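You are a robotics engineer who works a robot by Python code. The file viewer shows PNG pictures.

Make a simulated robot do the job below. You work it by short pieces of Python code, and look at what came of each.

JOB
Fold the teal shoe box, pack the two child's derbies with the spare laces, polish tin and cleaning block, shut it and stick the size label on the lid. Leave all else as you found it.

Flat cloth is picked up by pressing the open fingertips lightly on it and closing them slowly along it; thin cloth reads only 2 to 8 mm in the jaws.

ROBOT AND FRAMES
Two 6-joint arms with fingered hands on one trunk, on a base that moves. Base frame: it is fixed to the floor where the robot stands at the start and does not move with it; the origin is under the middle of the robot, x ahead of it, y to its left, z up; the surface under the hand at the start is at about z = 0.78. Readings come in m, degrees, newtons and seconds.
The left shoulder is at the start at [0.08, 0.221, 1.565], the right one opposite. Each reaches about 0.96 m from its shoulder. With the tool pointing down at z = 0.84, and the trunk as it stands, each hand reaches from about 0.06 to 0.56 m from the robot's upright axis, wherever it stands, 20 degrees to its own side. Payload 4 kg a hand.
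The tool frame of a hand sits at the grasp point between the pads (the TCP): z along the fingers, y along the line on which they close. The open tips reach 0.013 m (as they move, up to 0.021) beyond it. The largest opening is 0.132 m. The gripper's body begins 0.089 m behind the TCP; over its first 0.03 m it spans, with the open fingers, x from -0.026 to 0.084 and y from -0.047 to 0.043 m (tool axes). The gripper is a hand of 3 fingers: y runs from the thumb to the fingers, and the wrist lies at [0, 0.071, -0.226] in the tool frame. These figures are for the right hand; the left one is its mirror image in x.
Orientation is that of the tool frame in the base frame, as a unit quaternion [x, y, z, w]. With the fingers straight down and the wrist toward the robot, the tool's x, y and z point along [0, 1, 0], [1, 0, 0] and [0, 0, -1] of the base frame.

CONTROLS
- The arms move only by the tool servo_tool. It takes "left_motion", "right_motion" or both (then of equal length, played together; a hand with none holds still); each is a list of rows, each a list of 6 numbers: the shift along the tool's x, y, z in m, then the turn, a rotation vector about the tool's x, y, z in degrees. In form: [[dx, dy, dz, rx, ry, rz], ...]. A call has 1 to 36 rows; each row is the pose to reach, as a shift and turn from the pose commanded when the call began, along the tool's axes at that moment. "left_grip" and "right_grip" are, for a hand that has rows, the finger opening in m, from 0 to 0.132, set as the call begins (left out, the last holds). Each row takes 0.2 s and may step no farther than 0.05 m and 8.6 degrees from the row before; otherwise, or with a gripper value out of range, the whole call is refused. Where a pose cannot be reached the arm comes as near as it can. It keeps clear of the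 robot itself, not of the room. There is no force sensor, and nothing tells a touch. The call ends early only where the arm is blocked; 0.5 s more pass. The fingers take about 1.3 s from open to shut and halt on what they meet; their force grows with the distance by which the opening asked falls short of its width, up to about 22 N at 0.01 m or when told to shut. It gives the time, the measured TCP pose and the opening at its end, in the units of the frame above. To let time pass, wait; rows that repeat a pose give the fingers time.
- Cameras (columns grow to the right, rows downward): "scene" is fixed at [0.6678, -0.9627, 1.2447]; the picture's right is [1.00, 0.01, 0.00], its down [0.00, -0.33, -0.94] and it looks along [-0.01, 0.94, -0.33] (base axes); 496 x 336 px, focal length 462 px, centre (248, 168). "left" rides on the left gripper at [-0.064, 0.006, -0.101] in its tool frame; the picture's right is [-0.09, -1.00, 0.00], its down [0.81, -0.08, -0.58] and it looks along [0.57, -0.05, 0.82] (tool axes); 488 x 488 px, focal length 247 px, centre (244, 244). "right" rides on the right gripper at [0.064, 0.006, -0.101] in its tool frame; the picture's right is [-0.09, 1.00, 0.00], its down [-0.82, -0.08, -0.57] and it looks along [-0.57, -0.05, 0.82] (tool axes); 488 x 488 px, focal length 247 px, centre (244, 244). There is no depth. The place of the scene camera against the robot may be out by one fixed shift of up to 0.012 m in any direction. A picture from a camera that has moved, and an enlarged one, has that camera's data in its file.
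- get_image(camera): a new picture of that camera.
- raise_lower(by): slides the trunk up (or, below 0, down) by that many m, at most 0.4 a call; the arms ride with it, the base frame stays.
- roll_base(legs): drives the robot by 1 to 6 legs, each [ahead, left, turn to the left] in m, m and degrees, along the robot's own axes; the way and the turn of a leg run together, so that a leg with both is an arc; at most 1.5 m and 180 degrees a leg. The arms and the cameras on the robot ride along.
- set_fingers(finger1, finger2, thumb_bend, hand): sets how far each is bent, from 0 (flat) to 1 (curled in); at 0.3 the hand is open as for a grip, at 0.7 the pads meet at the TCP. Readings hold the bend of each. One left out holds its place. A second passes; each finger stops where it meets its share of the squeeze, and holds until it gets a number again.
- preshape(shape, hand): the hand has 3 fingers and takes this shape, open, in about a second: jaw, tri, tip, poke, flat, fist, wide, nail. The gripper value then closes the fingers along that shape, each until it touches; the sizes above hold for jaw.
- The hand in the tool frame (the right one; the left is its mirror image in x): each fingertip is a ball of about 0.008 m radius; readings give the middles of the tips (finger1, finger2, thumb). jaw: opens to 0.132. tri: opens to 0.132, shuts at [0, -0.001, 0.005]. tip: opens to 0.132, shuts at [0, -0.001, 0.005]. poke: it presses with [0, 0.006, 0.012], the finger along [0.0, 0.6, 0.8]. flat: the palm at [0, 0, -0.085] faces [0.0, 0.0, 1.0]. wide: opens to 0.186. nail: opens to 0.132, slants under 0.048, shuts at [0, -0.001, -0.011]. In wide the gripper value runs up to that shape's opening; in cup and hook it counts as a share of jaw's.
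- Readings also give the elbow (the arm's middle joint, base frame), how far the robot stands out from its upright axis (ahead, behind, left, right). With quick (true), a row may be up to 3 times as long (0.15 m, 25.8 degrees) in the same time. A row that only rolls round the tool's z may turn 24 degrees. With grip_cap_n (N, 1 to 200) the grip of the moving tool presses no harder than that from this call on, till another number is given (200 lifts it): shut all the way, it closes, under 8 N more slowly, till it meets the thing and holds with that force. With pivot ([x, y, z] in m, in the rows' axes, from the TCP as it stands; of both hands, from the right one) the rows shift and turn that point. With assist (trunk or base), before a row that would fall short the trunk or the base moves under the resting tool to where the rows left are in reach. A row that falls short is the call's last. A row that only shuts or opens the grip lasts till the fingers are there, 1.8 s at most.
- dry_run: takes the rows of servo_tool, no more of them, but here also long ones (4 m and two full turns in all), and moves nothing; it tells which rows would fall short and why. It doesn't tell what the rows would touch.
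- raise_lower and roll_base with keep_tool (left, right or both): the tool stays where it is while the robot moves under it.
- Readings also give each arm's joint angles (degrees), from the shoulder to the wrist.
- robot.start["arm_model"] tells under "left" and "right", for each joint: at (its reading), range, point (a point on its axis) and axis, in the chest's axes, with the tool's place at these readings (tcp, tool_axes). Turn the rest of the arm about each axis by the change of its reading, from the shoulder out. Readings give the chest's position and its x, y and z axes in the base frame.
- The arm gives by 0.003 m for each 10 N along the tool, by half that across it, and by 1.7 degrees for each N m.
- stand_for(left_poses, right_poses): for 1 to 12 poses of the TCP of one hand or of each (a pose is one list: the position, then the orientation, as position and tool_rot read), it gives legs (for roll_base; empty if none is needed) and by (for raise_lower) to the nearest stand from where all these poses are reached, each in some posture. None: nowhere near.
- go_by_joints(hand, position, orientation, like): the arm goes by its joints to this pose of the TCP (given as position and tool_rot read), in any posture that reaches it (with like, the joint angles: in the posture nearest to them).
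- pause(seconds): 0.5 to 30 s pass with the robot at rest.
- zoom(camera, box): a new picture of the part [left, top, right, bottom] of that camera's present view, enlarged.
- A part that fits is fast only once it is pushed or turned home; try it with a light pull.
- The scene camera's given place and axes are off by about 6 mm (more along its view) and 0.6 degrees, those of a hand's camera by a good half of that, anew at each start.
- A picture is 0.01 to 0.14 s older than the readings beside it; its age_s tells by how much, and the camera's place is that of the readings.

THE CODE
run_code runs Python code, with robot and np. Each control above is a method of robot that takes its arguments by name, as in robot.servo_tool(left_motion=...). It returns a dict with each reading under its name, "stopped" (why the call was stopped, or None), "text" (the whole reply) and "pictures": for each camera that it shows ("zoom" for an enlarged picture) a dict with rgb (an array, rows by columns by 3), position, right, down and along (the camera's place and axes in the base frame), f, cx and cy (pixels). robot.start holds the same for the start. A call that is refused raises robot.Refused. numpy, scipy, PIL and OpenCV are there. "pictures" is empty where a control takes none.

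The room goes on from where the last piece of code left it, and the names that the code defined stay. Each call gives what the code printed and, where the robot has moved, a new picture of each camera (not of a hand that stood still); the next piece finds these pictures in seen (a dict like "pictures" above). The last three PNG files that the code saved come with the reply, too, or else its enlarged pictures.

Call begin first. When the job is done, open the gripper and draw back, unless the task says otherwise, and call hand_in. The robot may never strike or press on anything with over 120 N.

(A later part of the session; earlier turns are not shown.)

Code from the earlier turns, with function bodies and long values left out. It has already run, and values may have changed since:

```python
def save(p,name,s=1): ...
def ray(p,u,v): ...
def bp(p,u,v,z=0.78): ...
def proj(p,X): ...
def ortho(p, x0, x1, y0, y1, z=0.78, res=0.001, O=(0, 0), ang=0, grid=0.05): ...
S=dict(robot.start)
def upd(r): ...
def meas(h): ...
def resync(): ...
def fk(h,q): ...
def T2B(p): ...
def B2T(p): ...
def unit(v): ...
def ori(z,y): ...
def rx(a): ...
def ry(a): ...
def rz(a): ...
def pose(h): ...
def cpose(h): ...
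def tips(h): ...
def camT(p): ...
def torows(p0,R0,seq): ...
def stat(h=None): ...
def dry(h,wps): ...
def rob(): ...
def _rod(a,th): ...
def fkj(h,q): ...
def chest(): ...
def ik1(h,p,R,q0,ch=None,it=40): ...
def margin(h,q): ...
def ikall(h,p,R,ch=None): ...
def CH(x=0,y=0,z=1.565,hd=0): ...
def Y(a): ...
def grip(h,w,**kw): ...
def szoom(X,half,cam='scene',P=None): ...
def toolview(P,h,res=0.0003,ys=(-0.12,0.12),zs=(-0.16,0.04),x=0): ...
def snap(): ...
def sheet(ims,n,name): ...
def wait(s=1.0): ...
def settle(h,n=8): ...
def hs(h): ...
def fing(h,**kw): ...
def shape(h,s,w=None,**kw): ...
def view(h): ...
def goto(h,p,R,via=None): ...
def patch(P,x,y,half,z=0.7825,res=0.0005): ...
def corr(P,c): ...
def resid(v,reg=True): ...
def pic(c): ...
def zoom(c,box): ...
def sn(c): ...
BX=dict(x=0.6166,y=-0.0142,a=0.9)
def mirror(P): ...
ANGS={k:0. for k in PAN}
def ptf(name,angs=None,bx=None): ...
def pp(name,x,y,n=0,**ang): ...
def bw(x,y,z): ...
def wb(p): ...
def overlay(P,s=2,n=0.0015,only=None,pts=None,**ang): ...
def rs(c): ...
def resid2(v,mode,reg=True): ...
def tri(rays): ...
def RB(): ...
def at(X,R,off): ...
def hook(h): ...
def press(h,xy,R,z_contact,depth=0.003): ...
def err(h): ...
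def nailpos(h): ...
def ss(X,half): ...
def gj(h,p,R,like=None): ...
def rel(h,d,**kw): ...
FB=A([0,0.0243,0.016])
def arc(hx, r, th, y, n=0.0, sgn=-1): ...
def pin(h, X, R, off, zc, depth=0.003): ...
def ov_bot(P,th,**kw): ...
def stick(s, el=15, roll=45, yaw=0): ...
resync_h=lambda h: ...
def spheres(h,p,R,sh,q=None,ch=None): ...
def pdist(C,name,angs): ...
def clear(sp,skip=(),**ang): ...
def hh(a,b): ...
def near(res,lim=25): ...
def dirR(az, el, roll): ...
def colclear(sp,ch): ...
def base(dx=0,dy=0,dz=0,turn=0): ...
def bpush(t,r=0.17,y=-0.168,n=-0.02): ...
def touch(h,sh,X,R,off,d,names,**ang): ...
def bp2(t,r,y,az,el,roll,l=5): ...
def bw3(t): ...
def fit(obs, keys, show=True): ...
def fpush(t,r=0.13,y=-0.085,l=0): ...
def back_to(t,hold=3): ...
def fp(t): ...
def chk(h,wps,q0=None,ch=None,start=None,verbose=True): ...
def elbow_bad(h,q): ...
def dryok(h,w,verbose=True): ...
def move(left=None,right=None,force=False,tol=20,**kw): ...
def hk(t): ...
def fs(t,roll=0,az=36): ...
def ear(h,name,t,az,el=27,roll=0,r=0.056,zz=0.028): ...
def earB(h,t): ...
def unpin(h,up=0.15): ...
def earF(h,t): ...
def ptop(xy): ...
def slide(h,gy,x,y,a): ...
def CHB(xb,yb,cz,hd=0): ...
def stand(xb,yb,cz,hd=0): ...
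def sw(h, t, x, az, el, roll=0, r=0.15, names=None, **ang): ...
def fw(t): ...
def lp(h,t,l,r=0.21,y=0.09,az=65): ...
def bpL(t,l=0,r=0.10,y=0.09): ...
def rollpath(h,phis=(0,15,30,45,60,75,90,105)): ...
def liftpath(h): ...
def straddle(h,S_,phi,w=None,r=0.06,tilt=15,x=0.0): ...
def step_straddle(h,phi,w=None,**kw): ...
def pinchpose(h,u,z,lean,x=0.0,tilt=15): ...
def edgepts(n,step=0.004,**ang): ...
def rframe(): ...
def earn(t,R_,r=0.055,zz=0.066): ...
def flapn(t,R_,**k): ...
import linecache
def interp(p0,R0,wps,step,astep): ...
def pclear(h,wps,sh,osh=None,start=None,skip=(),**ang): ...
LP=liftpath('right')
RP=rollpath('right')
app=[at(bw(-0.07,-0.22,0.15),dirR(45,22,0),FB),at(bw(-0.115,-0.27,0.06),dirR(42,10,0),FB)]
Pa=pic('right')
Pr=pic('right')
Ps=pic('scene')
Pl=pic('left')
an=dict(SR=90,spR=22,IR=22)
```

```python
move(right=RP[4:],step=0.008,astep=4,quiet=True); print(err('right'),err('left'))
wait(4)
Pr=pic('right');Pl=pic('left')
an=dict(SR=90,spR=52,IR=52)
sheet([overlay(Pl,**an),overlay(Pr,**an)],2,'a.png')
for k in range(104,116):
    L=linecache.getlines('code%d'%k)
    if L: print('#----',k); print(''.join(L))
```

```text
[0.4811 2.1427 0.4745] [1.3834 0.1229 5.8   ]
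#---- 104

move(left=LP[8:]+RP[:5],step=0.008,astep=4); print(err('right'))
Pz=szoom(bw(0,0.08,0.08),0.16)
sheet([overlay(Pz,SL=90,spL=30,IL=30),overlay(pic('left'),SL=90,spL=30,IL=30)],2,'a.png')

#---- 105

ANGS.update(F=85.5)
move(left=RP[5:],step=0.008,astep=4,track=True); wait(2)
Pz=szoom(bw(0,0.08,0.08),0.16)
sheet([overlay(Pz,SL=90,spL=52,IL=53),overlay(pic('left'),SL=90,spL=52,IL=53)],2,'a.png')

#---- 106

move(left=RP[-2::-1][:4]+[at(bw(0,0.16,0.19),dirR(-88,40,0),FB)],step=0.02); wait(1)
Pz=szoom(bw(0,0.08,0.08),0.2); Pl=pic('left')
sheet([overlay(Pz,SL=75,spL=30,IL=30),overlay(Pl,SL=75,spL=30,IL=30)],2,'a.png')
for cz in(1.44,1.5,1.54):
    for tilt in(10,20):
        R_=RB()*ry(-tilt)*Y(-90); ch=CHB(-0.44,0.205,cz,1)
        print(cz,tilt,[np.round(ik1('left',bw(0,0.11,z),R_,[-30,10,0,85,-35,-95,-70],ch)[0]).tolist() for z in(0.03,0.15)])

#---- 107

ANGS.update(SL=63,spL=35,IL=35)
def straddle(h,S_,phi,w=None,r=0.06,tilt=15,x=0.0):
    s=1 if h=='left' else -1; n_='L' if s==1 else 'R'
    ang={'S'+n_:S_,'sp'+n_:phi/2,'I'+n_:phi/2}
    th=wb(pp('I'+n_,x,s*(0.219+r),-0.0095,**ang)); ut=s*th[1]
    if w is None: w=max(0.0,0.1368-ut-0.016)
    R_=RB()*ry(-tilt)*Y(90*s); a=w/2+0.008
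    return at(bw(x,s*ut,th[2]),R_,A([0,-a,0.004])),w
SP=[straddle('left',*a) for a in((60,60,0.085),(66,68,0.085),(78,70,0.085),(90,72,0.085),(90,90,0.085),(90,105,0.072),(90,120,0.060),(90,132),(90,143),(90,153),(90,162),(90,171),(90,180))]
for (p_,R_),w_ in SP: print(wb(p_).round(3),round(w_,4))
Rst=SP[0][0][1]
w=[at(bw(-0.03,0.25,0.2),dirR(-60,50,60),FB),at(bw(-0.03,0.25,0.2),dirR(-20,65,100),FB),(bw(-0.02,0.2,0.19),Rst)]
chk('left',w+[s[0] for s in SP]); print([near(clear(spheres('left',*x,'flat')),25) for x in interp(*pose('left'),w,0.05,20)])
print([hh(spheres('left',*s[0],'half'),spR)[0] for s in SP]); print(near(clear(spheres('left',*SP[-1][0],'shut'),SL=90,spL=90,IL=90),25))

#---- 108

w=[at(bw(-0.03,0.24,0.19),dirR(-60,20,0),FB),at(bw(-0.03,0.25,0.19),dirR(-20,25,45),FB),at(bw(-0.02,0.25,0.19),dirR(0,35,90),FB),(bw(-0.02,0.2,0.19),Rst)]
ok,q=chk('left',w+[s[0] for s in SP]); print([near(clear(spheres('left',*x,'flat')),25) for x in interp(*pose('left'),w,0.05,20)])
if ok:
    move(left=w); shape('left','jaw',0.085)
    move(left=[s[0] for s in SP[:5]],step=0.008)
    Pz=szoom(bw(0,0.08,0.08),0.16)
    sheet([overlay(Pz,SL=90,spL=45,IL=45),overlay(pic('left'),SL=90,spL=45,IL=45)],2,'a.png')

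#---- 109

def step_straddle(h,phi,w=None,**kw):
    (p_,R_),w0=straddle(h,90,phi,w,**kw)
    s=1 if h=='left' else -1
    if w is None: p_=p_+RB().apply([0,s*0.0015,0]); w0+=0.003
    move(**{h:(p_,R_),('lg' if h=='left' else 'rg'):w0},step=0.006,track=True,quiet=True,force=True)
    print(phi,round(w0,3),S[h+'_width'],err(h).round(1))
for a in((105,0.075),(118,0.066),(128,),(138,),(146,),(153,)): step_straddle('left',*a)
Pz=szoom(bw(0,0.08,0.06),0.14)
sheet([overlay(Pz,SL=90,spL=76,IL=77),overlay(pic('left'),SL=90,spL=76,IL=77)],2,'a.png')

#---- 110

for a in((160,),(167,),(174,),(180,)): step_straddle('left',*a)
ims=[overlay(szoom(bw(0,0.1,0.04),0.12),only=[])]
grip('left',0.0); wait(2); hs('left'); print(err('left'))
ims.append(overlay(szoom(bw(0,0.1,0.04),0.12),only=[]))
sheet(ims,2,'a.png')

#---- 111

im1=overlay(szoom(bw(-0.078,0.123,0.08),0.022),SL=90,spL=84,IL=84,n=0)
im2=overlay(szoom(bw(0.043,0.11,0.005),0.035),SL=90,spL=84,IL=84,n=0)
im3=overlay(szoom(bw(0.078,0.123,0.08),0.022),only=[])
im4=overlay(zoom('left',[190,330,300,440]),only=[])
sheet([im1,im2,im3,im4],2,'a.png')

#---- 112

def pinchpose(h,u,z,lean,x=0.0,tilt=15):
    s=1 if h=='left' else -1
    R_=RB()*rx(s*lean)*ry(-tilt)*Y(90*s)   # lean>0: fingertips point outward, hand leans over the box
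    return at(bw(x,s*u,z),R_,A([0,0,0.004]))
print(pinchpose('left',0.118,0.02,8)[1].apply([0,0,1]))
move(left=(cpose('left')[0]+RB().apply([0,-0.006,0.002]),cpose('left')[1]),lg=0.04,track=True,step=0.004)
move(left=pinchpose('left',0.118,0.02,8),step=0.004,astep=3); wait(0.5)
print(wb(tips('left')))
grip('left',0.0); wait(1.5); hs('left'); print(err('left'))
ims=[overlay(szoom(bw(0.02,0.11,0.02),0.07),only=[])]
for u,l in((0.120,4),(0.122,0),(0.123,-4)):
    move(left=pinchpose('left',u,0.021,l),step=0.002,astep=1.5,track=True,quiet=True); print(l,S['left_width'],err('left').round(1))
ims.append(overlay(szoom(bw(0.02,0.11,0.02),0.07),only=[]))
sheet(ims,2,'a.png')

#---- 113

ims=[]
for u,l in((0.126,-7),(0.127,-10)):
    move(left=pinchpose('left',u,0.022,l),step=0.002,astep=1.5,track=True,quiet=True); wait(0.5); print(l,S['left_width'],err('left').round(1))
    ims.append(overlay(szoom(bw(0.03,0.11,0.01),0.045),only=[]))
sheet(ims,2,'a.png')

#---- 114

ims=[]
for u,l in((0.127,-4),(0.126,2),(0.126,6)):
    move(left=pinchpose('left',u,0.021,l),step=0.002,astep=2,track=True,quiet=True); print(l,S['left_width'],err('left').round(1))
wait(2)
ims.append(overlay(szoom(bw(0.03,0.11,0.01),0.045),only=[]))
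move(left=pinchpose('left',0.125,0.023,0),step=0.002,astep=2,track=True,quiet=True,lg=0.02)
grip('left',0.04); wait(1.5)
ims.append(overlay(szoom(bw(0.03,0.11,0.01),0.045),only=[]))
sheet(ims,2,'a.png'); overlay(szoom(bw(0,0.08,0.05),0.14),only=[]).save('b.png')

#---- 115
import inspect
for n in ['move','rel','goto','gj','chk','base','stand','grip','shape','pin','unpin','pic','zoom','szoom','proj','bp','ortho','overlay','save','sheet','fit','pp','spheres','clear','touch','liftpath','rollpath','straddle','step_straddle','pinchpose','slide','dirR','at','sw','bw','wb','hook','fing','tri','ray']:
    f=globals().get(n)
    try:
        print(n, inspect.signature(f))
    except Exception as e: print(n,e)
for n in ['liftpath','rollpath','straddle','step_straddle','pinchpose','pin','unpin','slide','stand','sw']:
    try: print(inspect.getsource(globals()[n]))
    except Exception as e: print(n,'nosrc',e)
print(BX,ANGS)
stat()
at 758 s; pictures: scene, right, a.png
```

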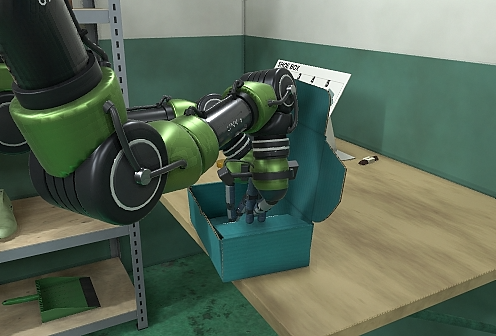

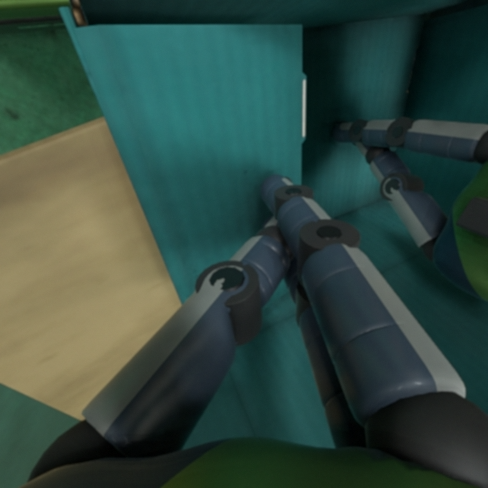

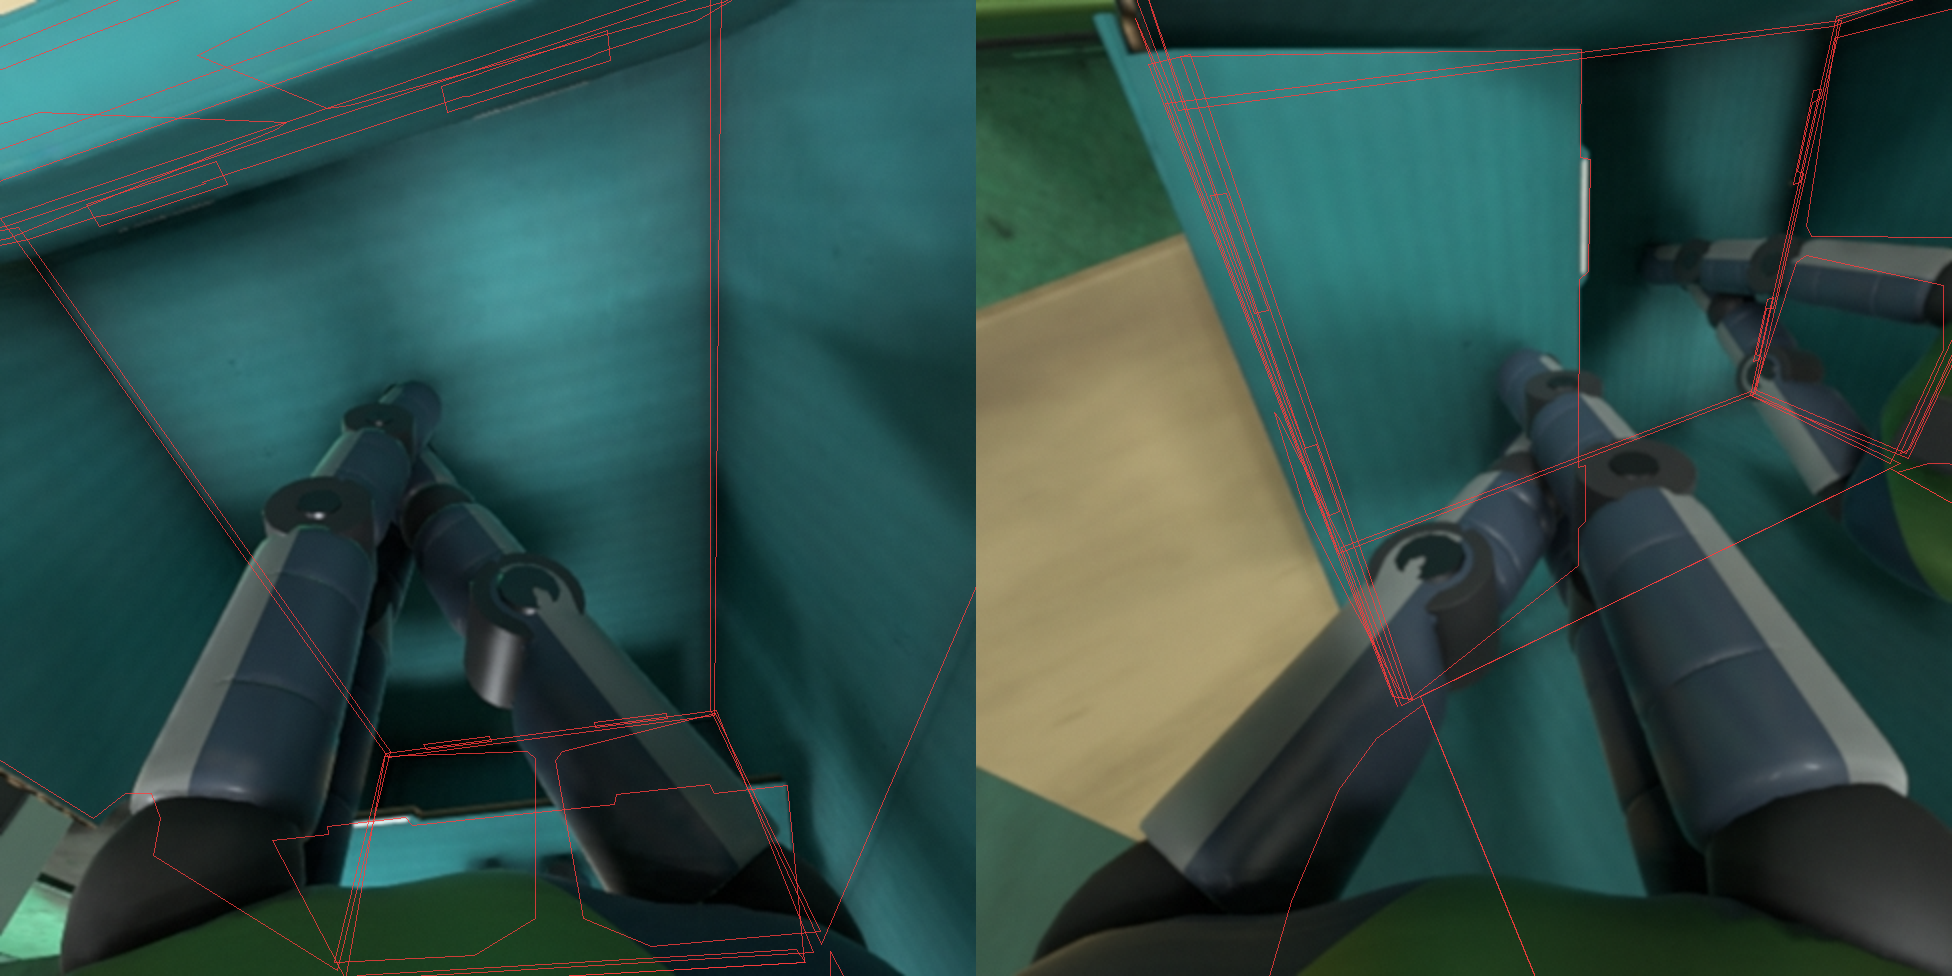

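```python
move(right=RP[-2::-1][:4]+[at(bw(0,-0.16,0.19),dirR(88,40,0),FB)],step=0.02,quiet=True); wait(1)
ANGS.update(SR=63,spR=35,IR=35)
Pr=pic('right')
SP=[straddle('right',*a) for a in((60,60,0.085),(66,68,0.085),(78,70,0.085),(90,72,0.085),(90,90,0.085),(90,105,0.072),(90,120,0.060),(90,132),(90,143),(90,153),(90,162),(90,171),(90,180))]
Rst=SP[0][0][1]
w=[at(bw(-0.03,-0.24,0.19),dirR(60,20,0),FB),at(bw(-0.03,-0.25,0.19),dirR(20,25,-45),FB),at(bw(-0.02,-0.25,0.19),dirR(0,35,-90),FB),(bw(-0.02,-0.2,0.19),Rst)]
ok,q=chk('right',w+[s[0] for s in SP]); pclear('right',w,'flat','flat')
overlay(Pr).save('a.png')
if ok:
    move(right=w,quiet=True); shape('right','jaw',0.085); wait(1)
    Pr=pic('right'); overlay(Pr).save('b.png'); Ps=pic('scene'); overlay(Ps).save('c.png')
```

```text
right ok margin 10 [-37.   0.   0.  90.  28. -57. 113.]
 wp 0 (68, 'IR', 'tip') (171, 'tip', 'cuff')
 wp 1 (115, 'IR', 'tip') (227, 'cam', 'wrist')
 wp 2 (119, 'IR', 'tip') (196, 'palm', 'wrist')
 wp 3 (94, 'IR', 'tip') (163, 'palm', 'wrist')
right [[0.012, 0.0497, 0.0057], [-0.0118, 0.0497, 0.006], [0.0001, -0.052, 0.0042]] [0.44, 0.44, 0.44] 0.0861
at 773 s; pictures: scene, right, a.png, b.png, c.png
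```

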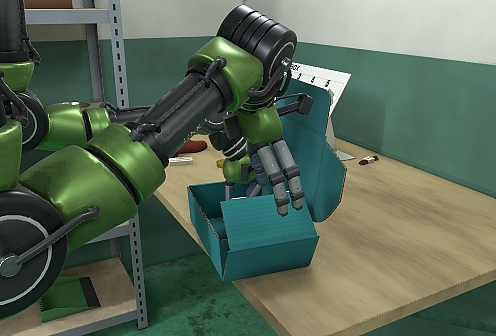

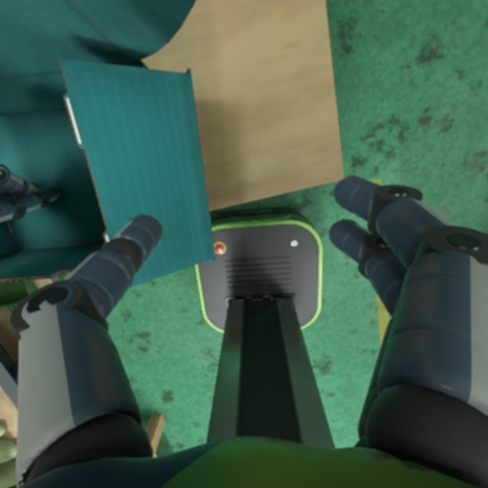

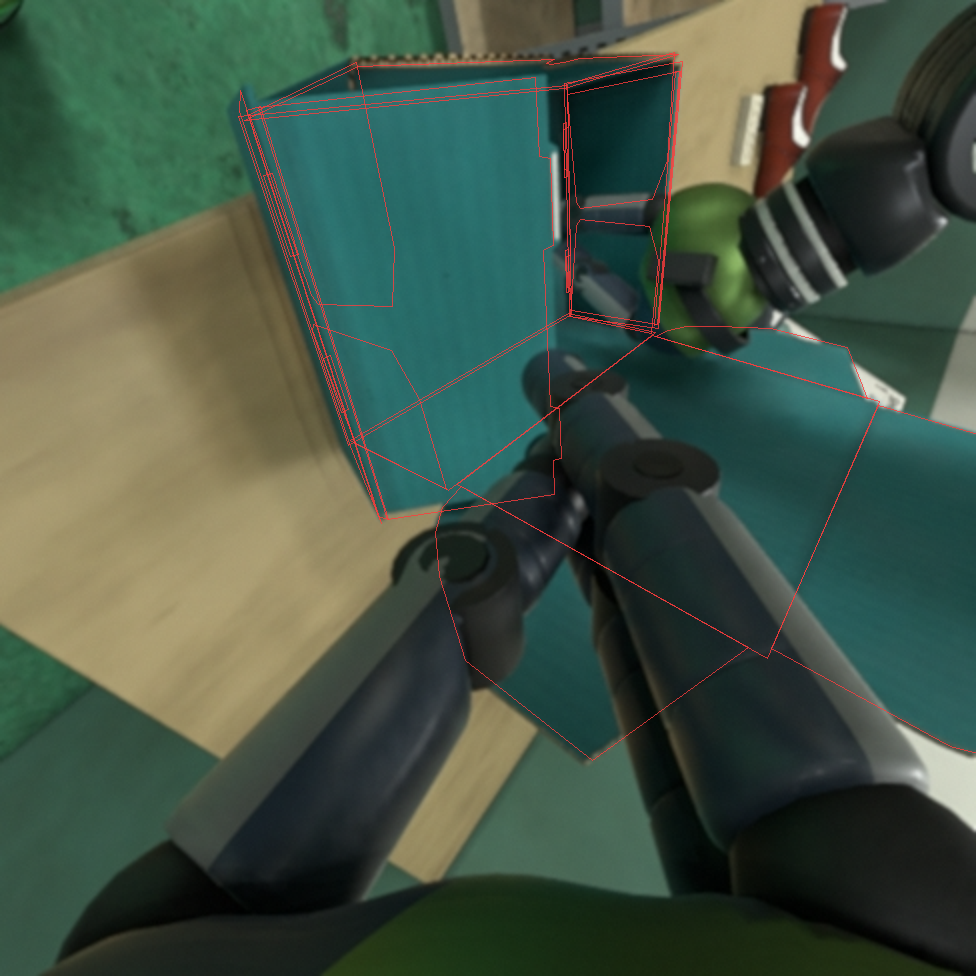

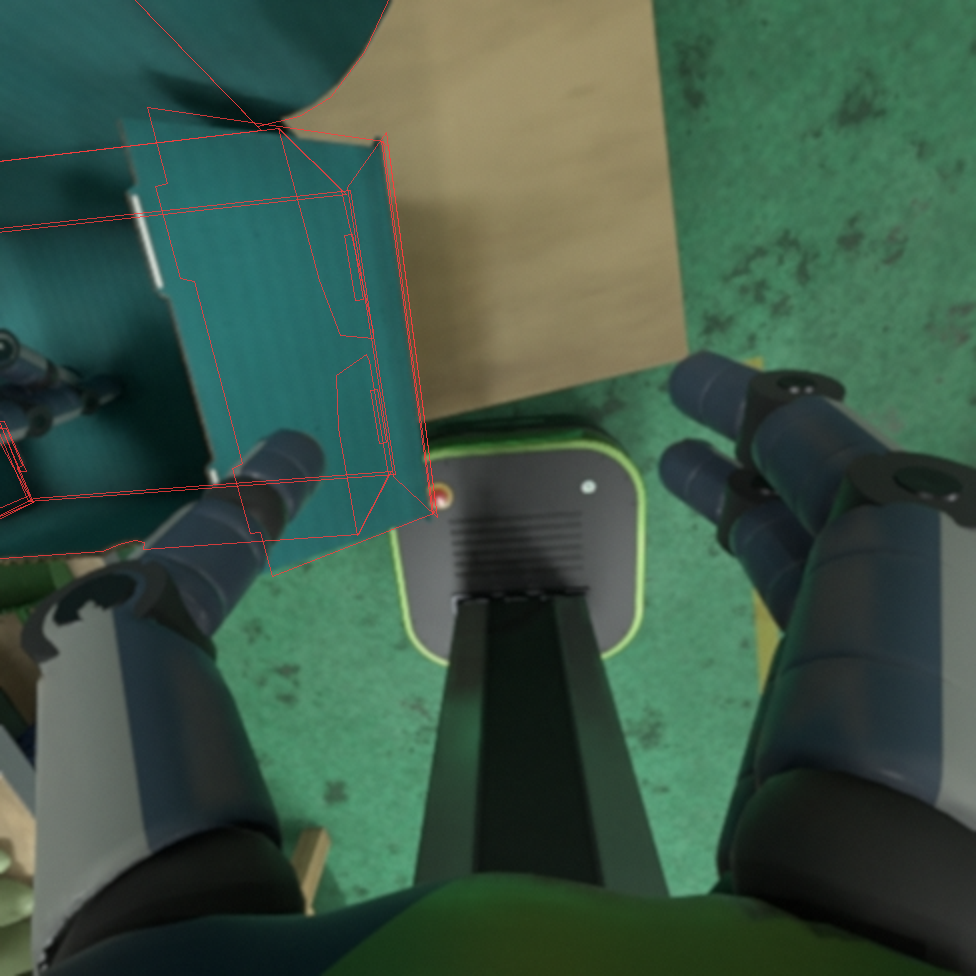

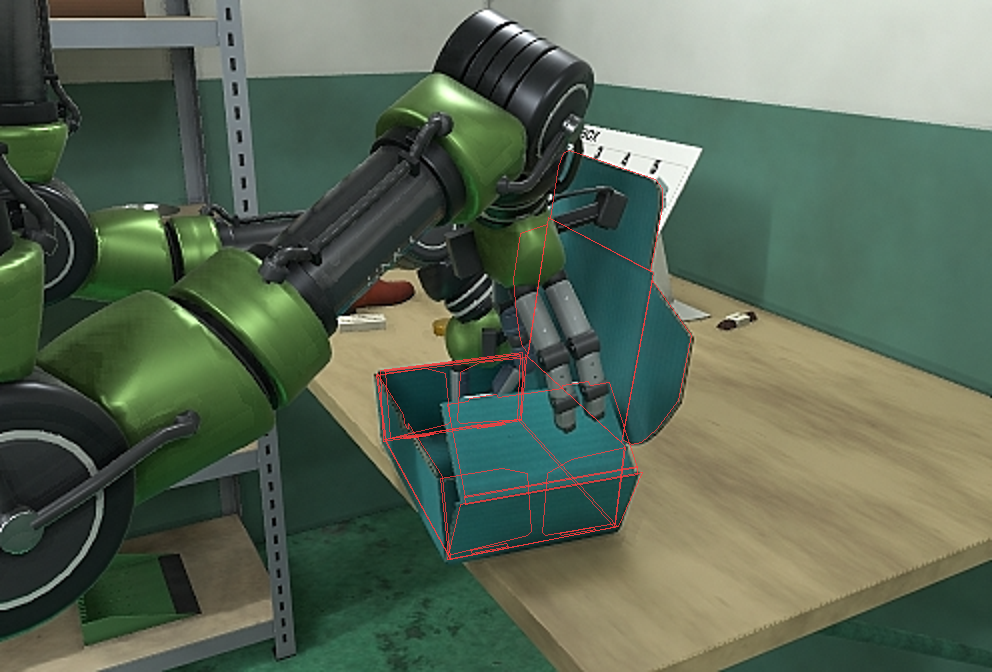

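```python
BX.update(x=0.5138,a=-8.0)
SP=[straddle('right',*a) for a in((60,60,0.085),(66,68,0.085),(78,70,0.085),(90,72,0.085),(90,90,0.085))]
move(right=[s[0] for s in SP],step=0.008,quiet=True)
Pa=pic('right')
for a in((105,0.075),(118,0.066),(128,),(138,),(146,),(153,)): step_straddle('right',*a)
sheet([overlay(Pa,SR=90,spR=45,IR=45),overlay(pic('right'),SR=90,spR=76,IR=77)],2,'a.png')
overlay(pic('left'),SR=90,spR=76,IR=77).save('b.png')
```

```text
105 0.075 0.0752 [ 1.5 -1.9 -1. ]
118 0.066 0.0655 [ 0.1 -1.3 -1.4]
128 0.056 0.0557 [ 1.2  0.1 -0.2]
138 0.051 0.0481 [ 0.1  0.8 -1.5]
146 0.045 0.0426 [ 0.2 -1.7 -0.6]
153 0.039 0.0375 [ 0.6 -0.6 -0.3]
at 785 s; pictures: scene, right, a.png, b.png
```

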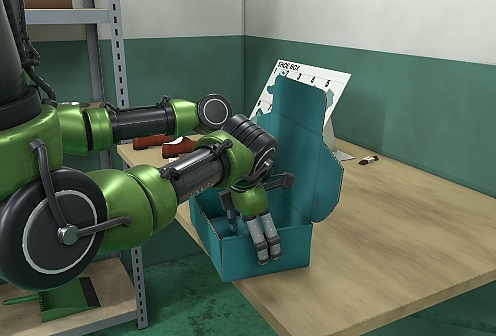

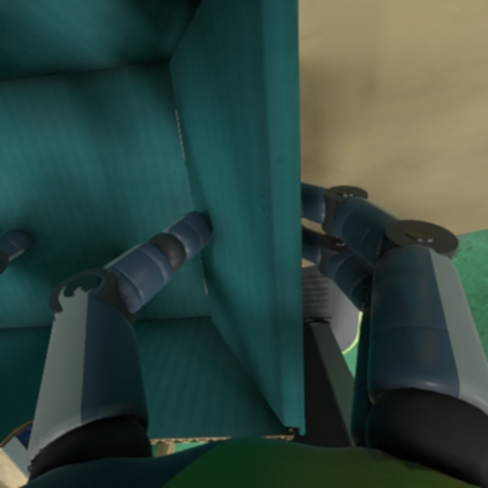

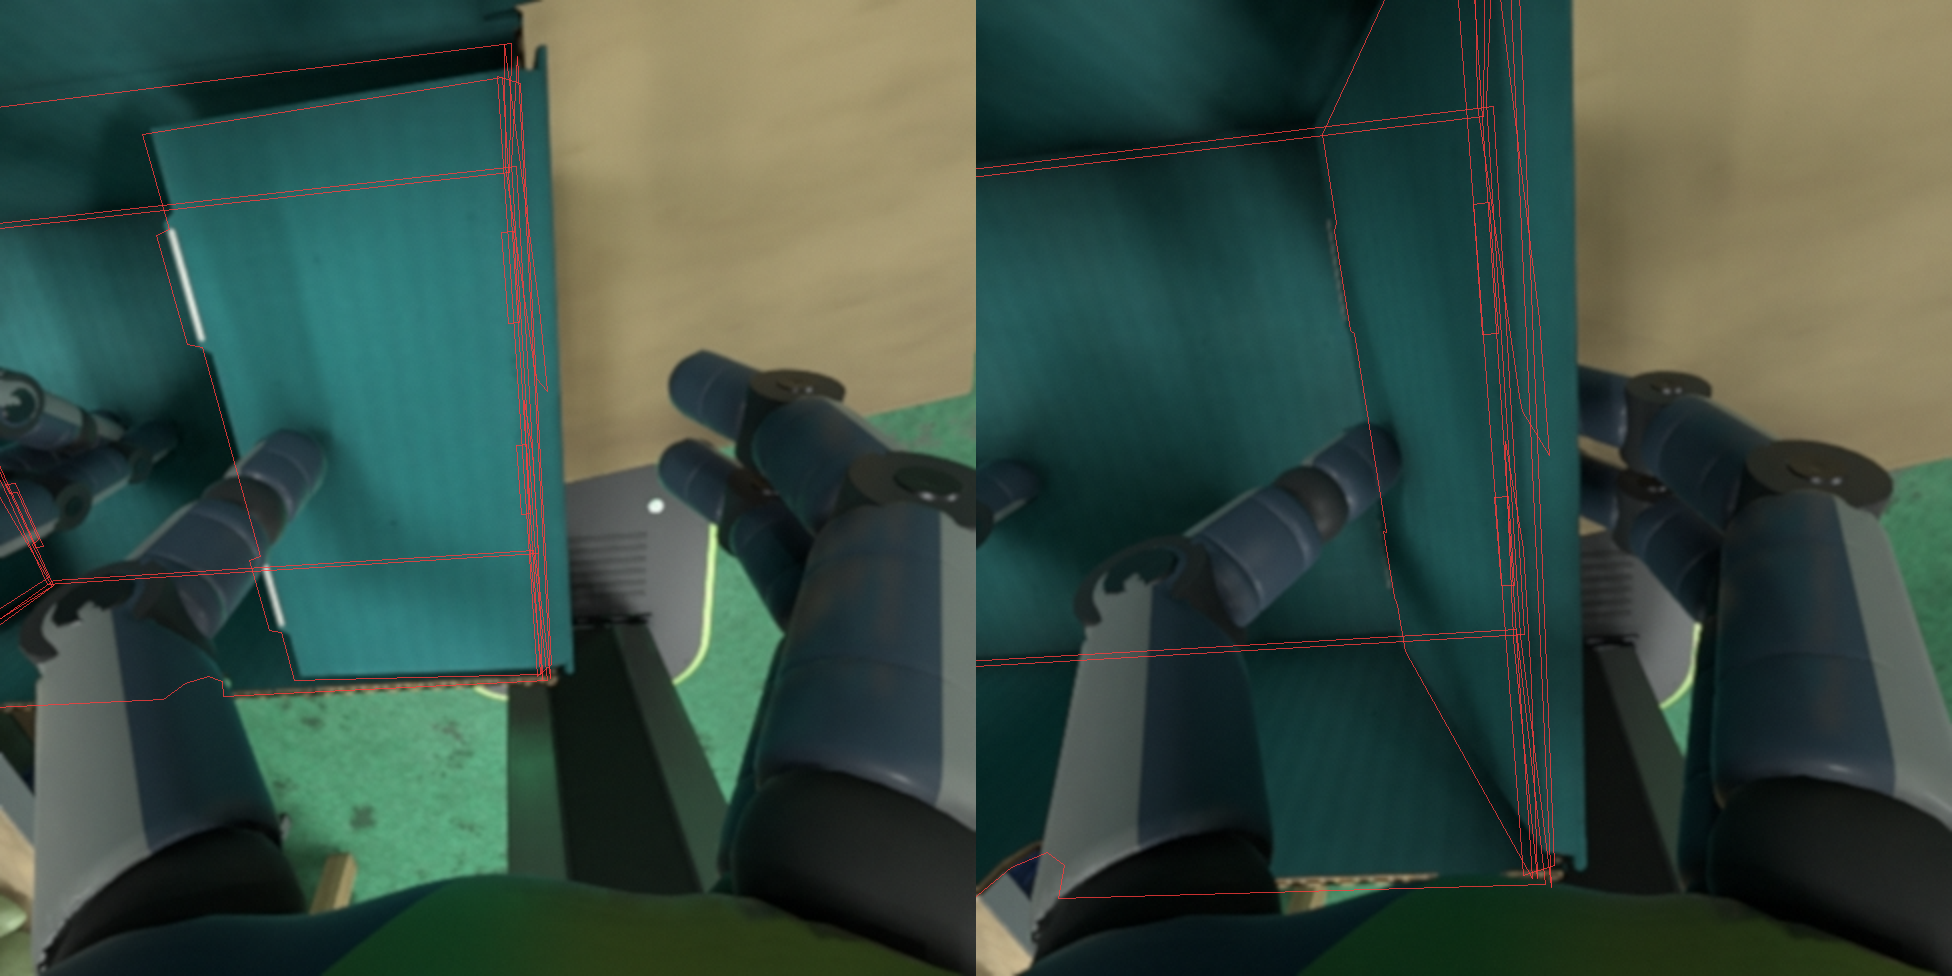

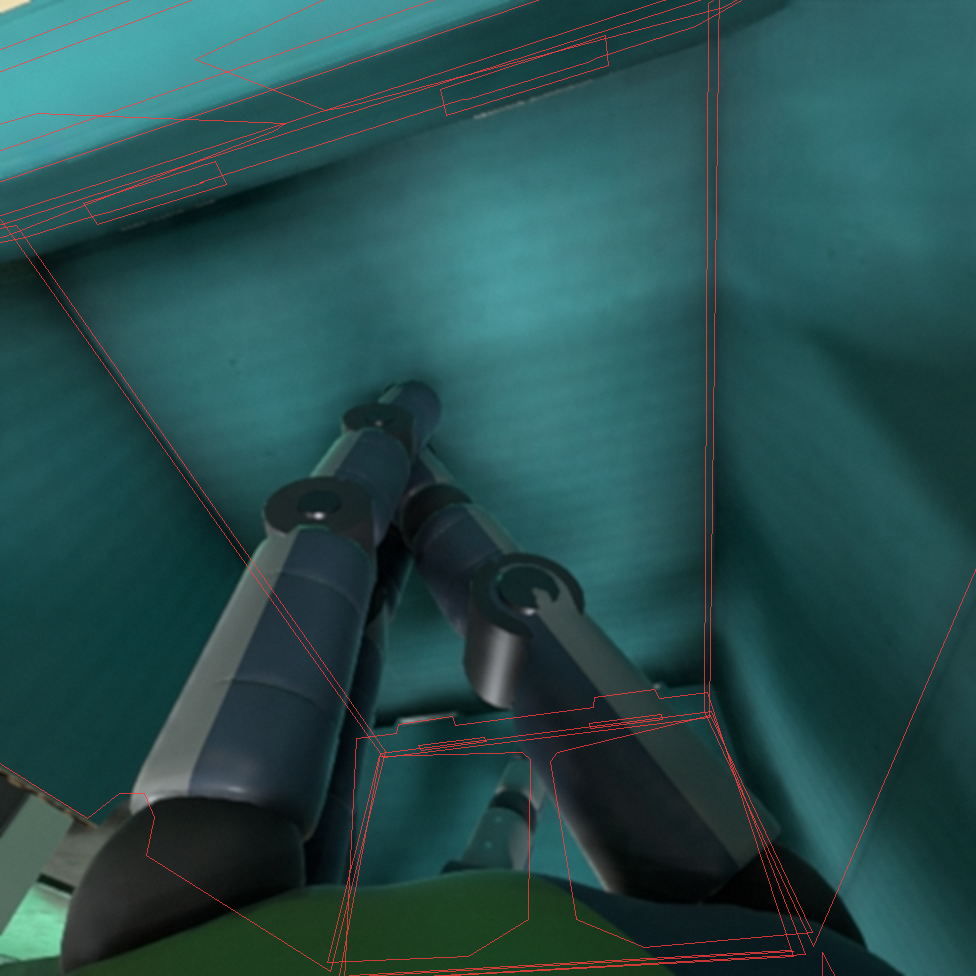

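```python
BX.update(x=0.5148,y=-0.0925,a=-7.4)
for a in((160,),(167,)): step_straddle('right',*a)
ims=[overlay(pic('right'),only=['bot'])]
move(right=(cpose('right')[0]+RB().apply([0,0.006,0.002]),cpose('right')[1]),rg=0.04,track=True,step=0.004,quiet=True)
move(right=pinchpose('right',0.118,0.02,8),step=0.004,astep=3,quiet=True); wait(0.5)
print(wb(tips('right')))
grip('right',0.0); wait(1.5); hs('right'); print(err('right'))
ims.append(overlay(pic('right'),only=['bot']))
for u,l in((0.120,4),(0.122,0),(0.123,-4)):
    move(right=pinchpose('right',u,0.021,l),step=0.002,astep=1.5,track=True,quiet=True); print(l,S['right_width'],err('right').round(1))
sheet(ims,2,'a.png')
overlay(szoom(bw(-0.03,-0.11,0.01),0.06,'left'),only=[]).save('b.png')
```

```text
160 0.033 0.0302 [-0.5 -0.6 -0.2]
167 0.027 0.0281 [ 1.  -0.3 -0. ]
[[ 0.0112 -0.14    0.0261]
 [-0.0116 -0.1413  0.0186]
 [-0.0012 -0.0888  0.0165]]
right [[0.0118, 0.0164, 0.0043], [-0.0116, 0.0165, 0.0042], [0.0002, -0.0197, 0.001]] [0.65, 0.66, 0.61] 0.0269
[-0.7504 -0.5471 -1.3261]
4 0.0242 [-0.3 -1.2 -2.5]
0 0.0239 [ 0.2 -1.2 -3.1]
-4 0.021 [ 1.  -0.8 -3.4]
at 796 s; pictures: scene, right, a.png, b.png
```

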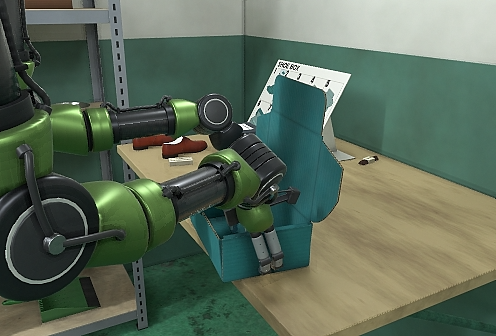

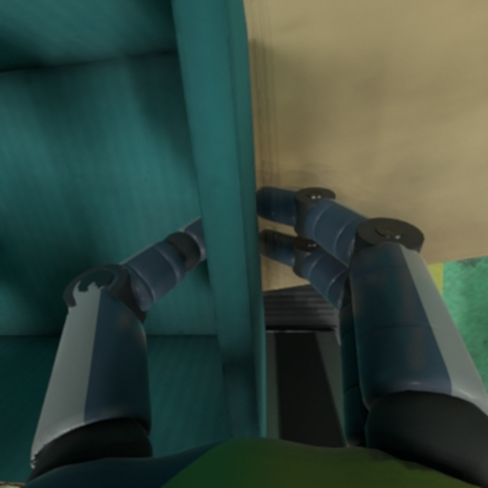

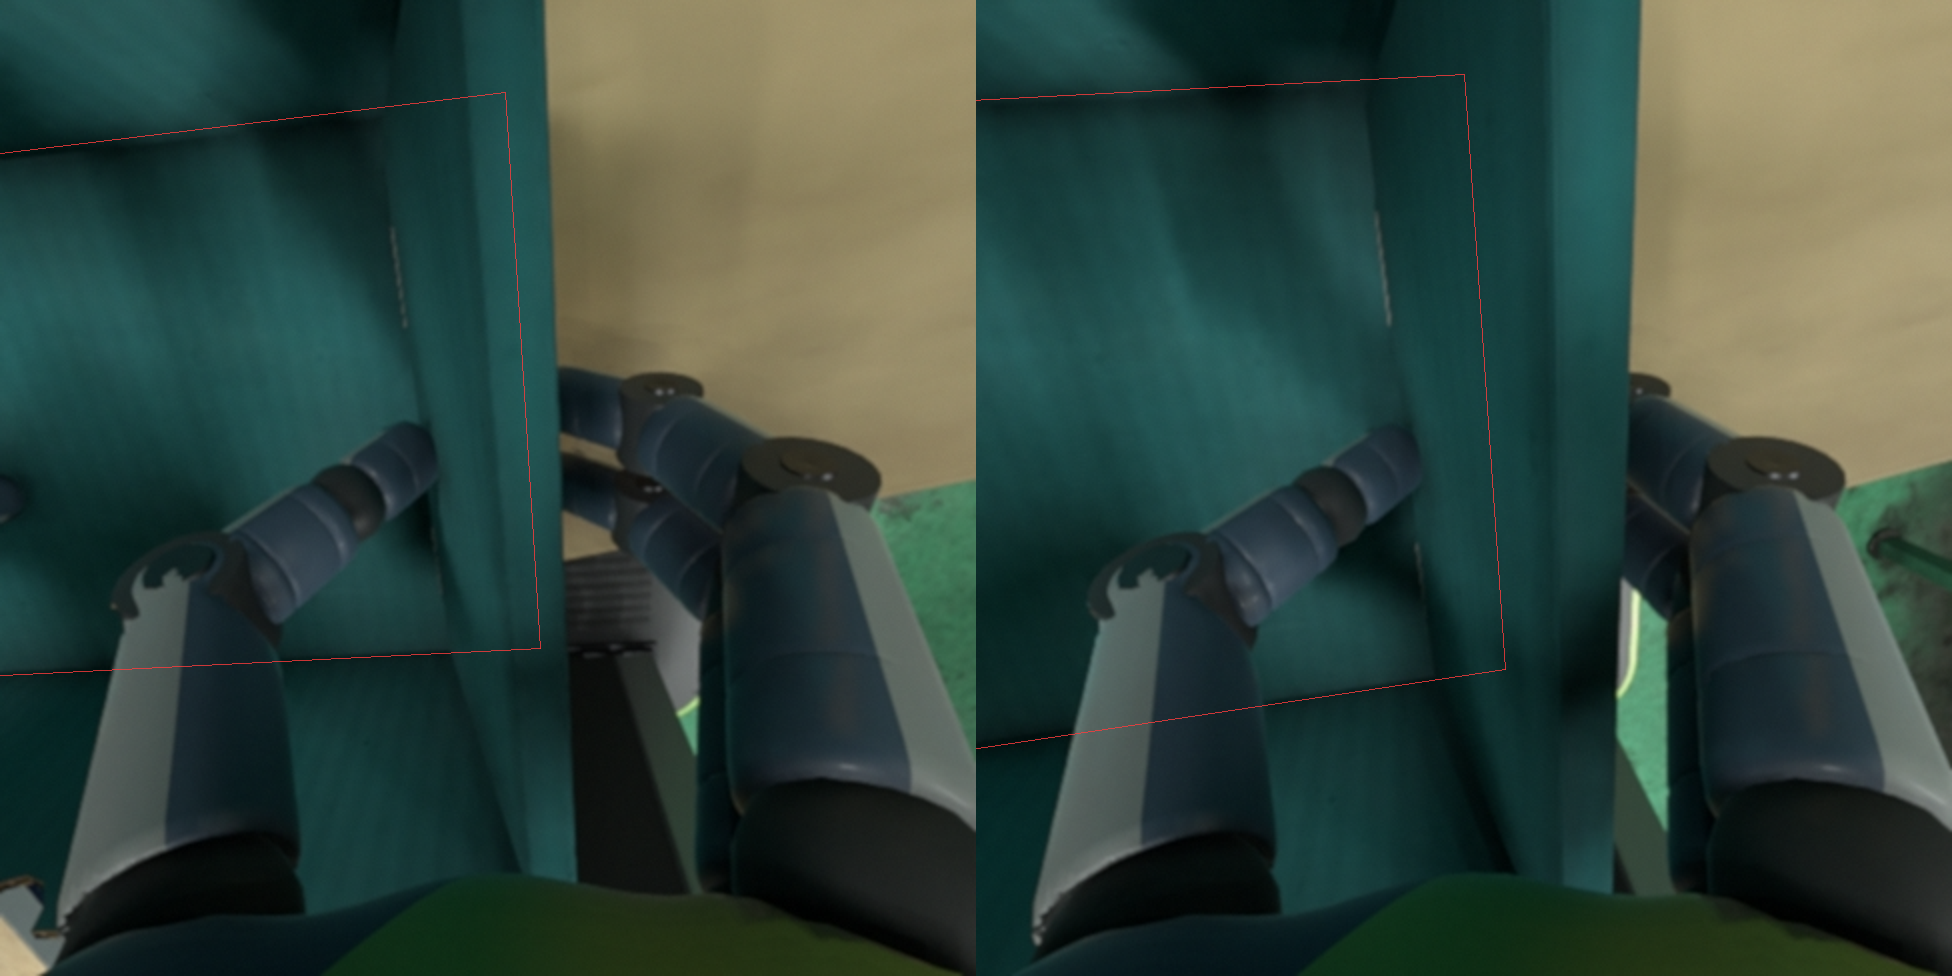

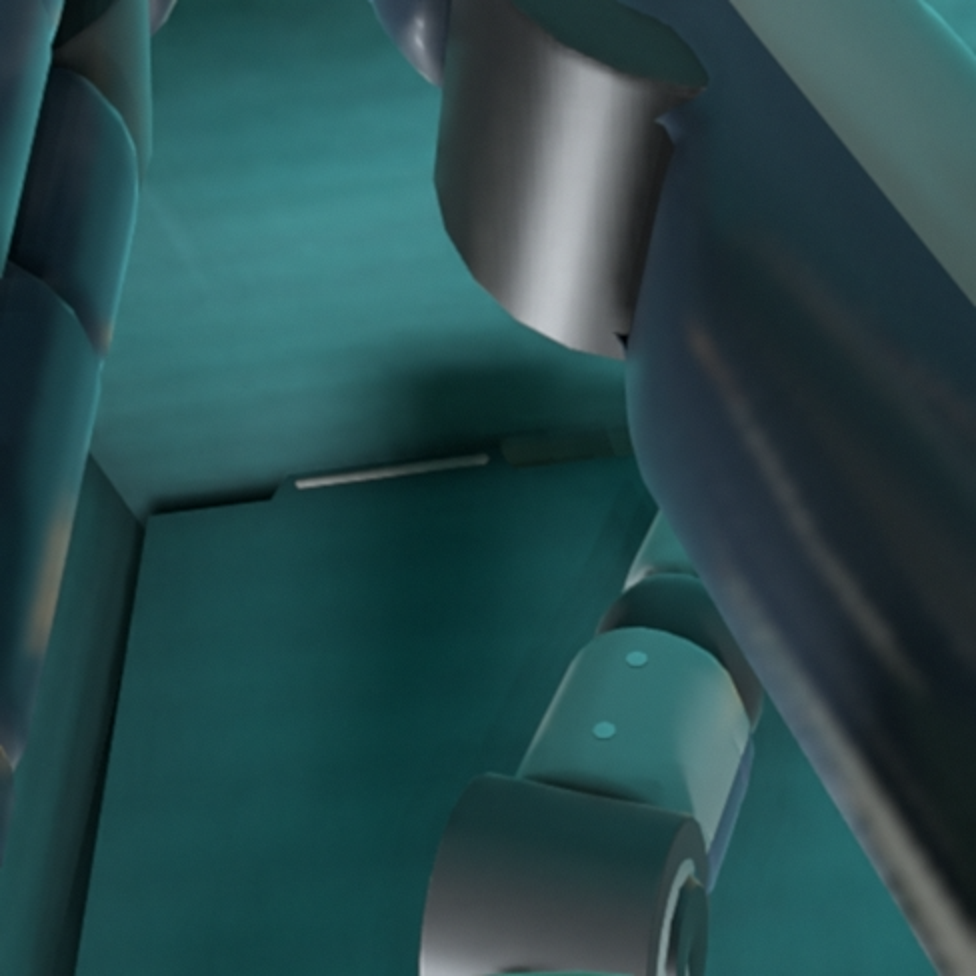

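```python
ims=[]
for u,l in((0.126,-7),(0.127,-10)):
    move(right=pinchpose('right',u,0.022,l),step=0.002,astep=1.5,track=True,quiet=True); wait(0.5); print(l,S['right_width'],err('right').round(1),err('left').round(1))
    ims.append(overlay(szoom(bw(-0.03,-0.11,0.01),0.06,'left'),only=[]))
sheet(ims,2,'a.png')
```

```text
-7 0.0134 [-1.6 -0.8 -2.4] [0.8 0.4 5.7]
-10 0.0132 [-1.1  0.  -2.4] [ 2.1 -0.8  6.1]
at 799 s; pictures: scene, right, a.png
```

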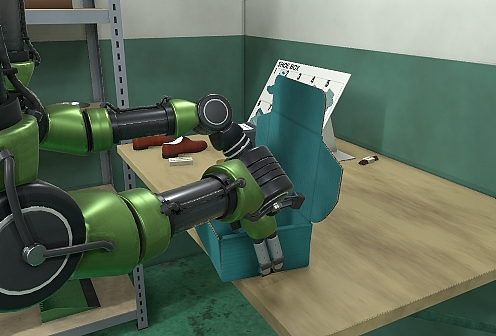

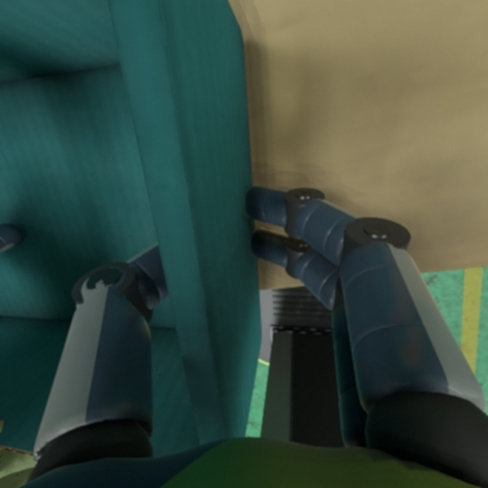

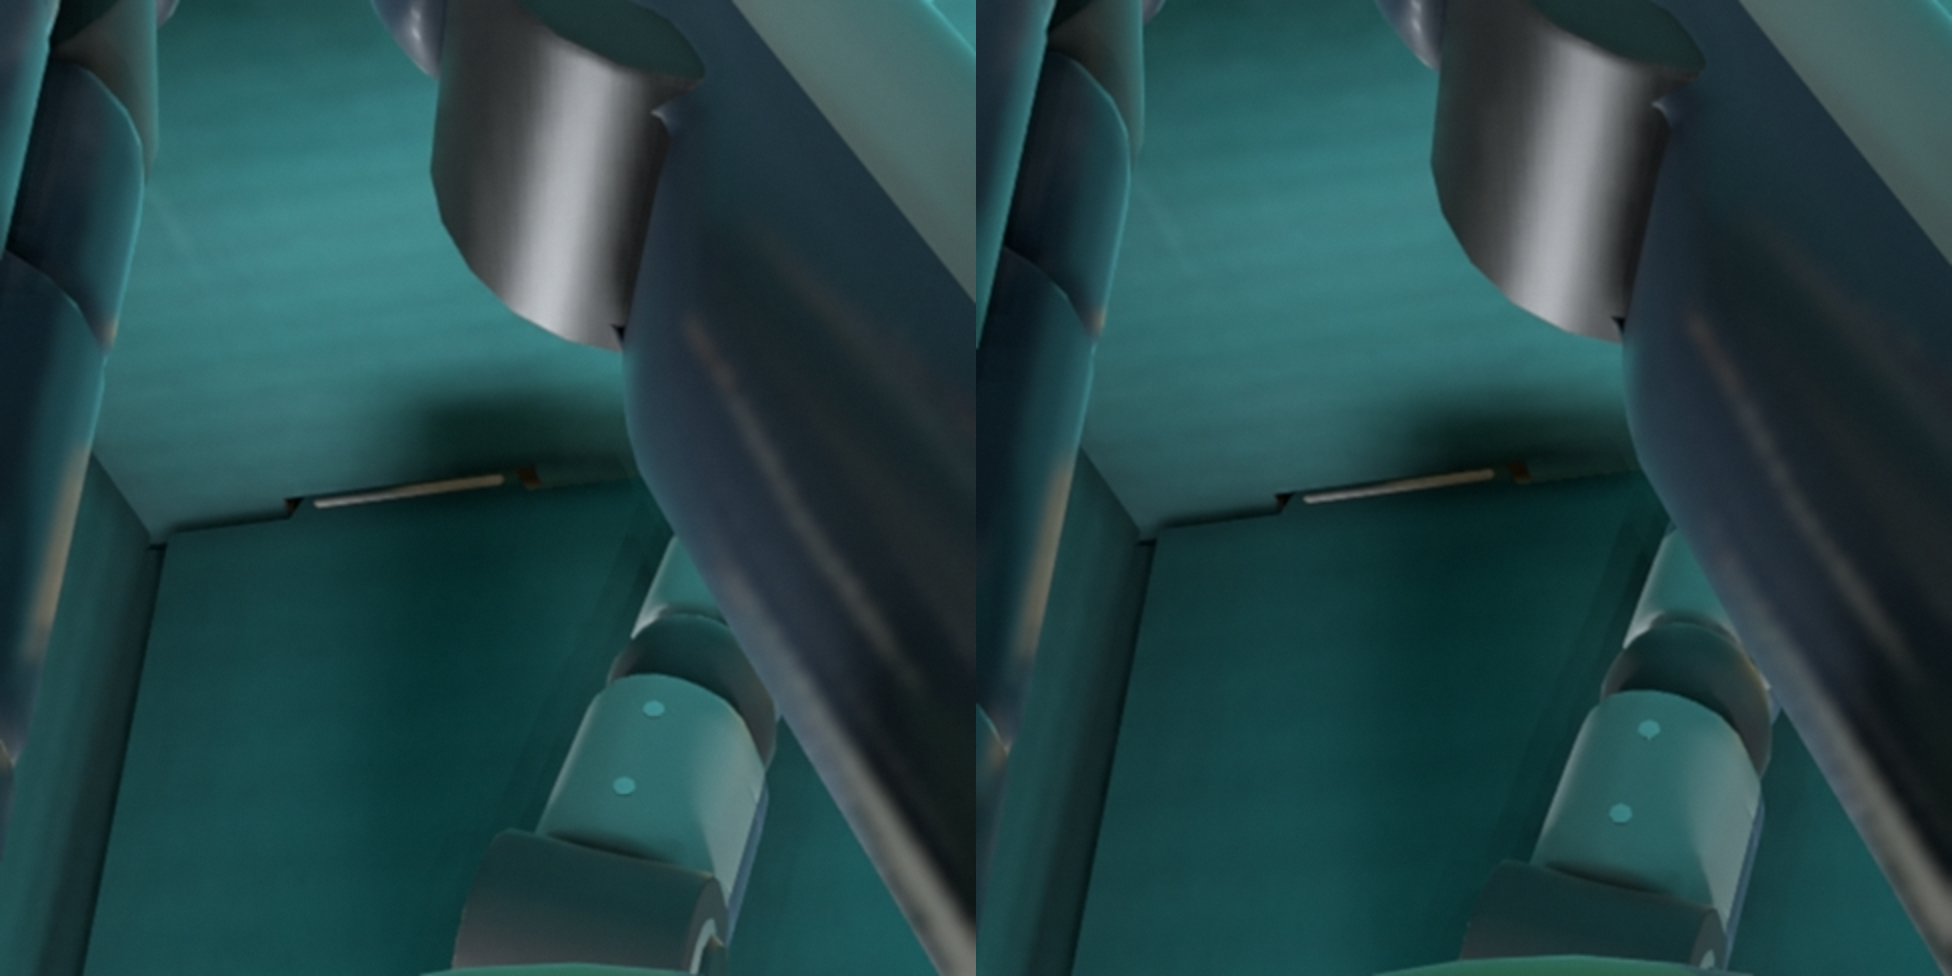

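```python
ims=[]
for u,l in((0.127,-4),(0.126,2),(0.126,6)):
    move(right=pinchpose('right',u,0.021,l),step=0.002,astep=2,track=True,quiet=True); print(l,S['right_width'],err('right').round(1))
wait(2)
ims.append(overlay(szoom(bw(-0.03,-0.11,0.01),0.06,'left'),only=[]))
ims.append(overlay(pic('right'),only=[]))
sheet(ims,2,'a.png')
```

```text
-4 0.0131 [-1.2 -0.1 -1.5]
2 0.0132 [-1.4 -1.1 -1.6]
6 0.0131 [-1.5 -1.  -1.5]
at 804 s; pictures: scene, right, a.png
```

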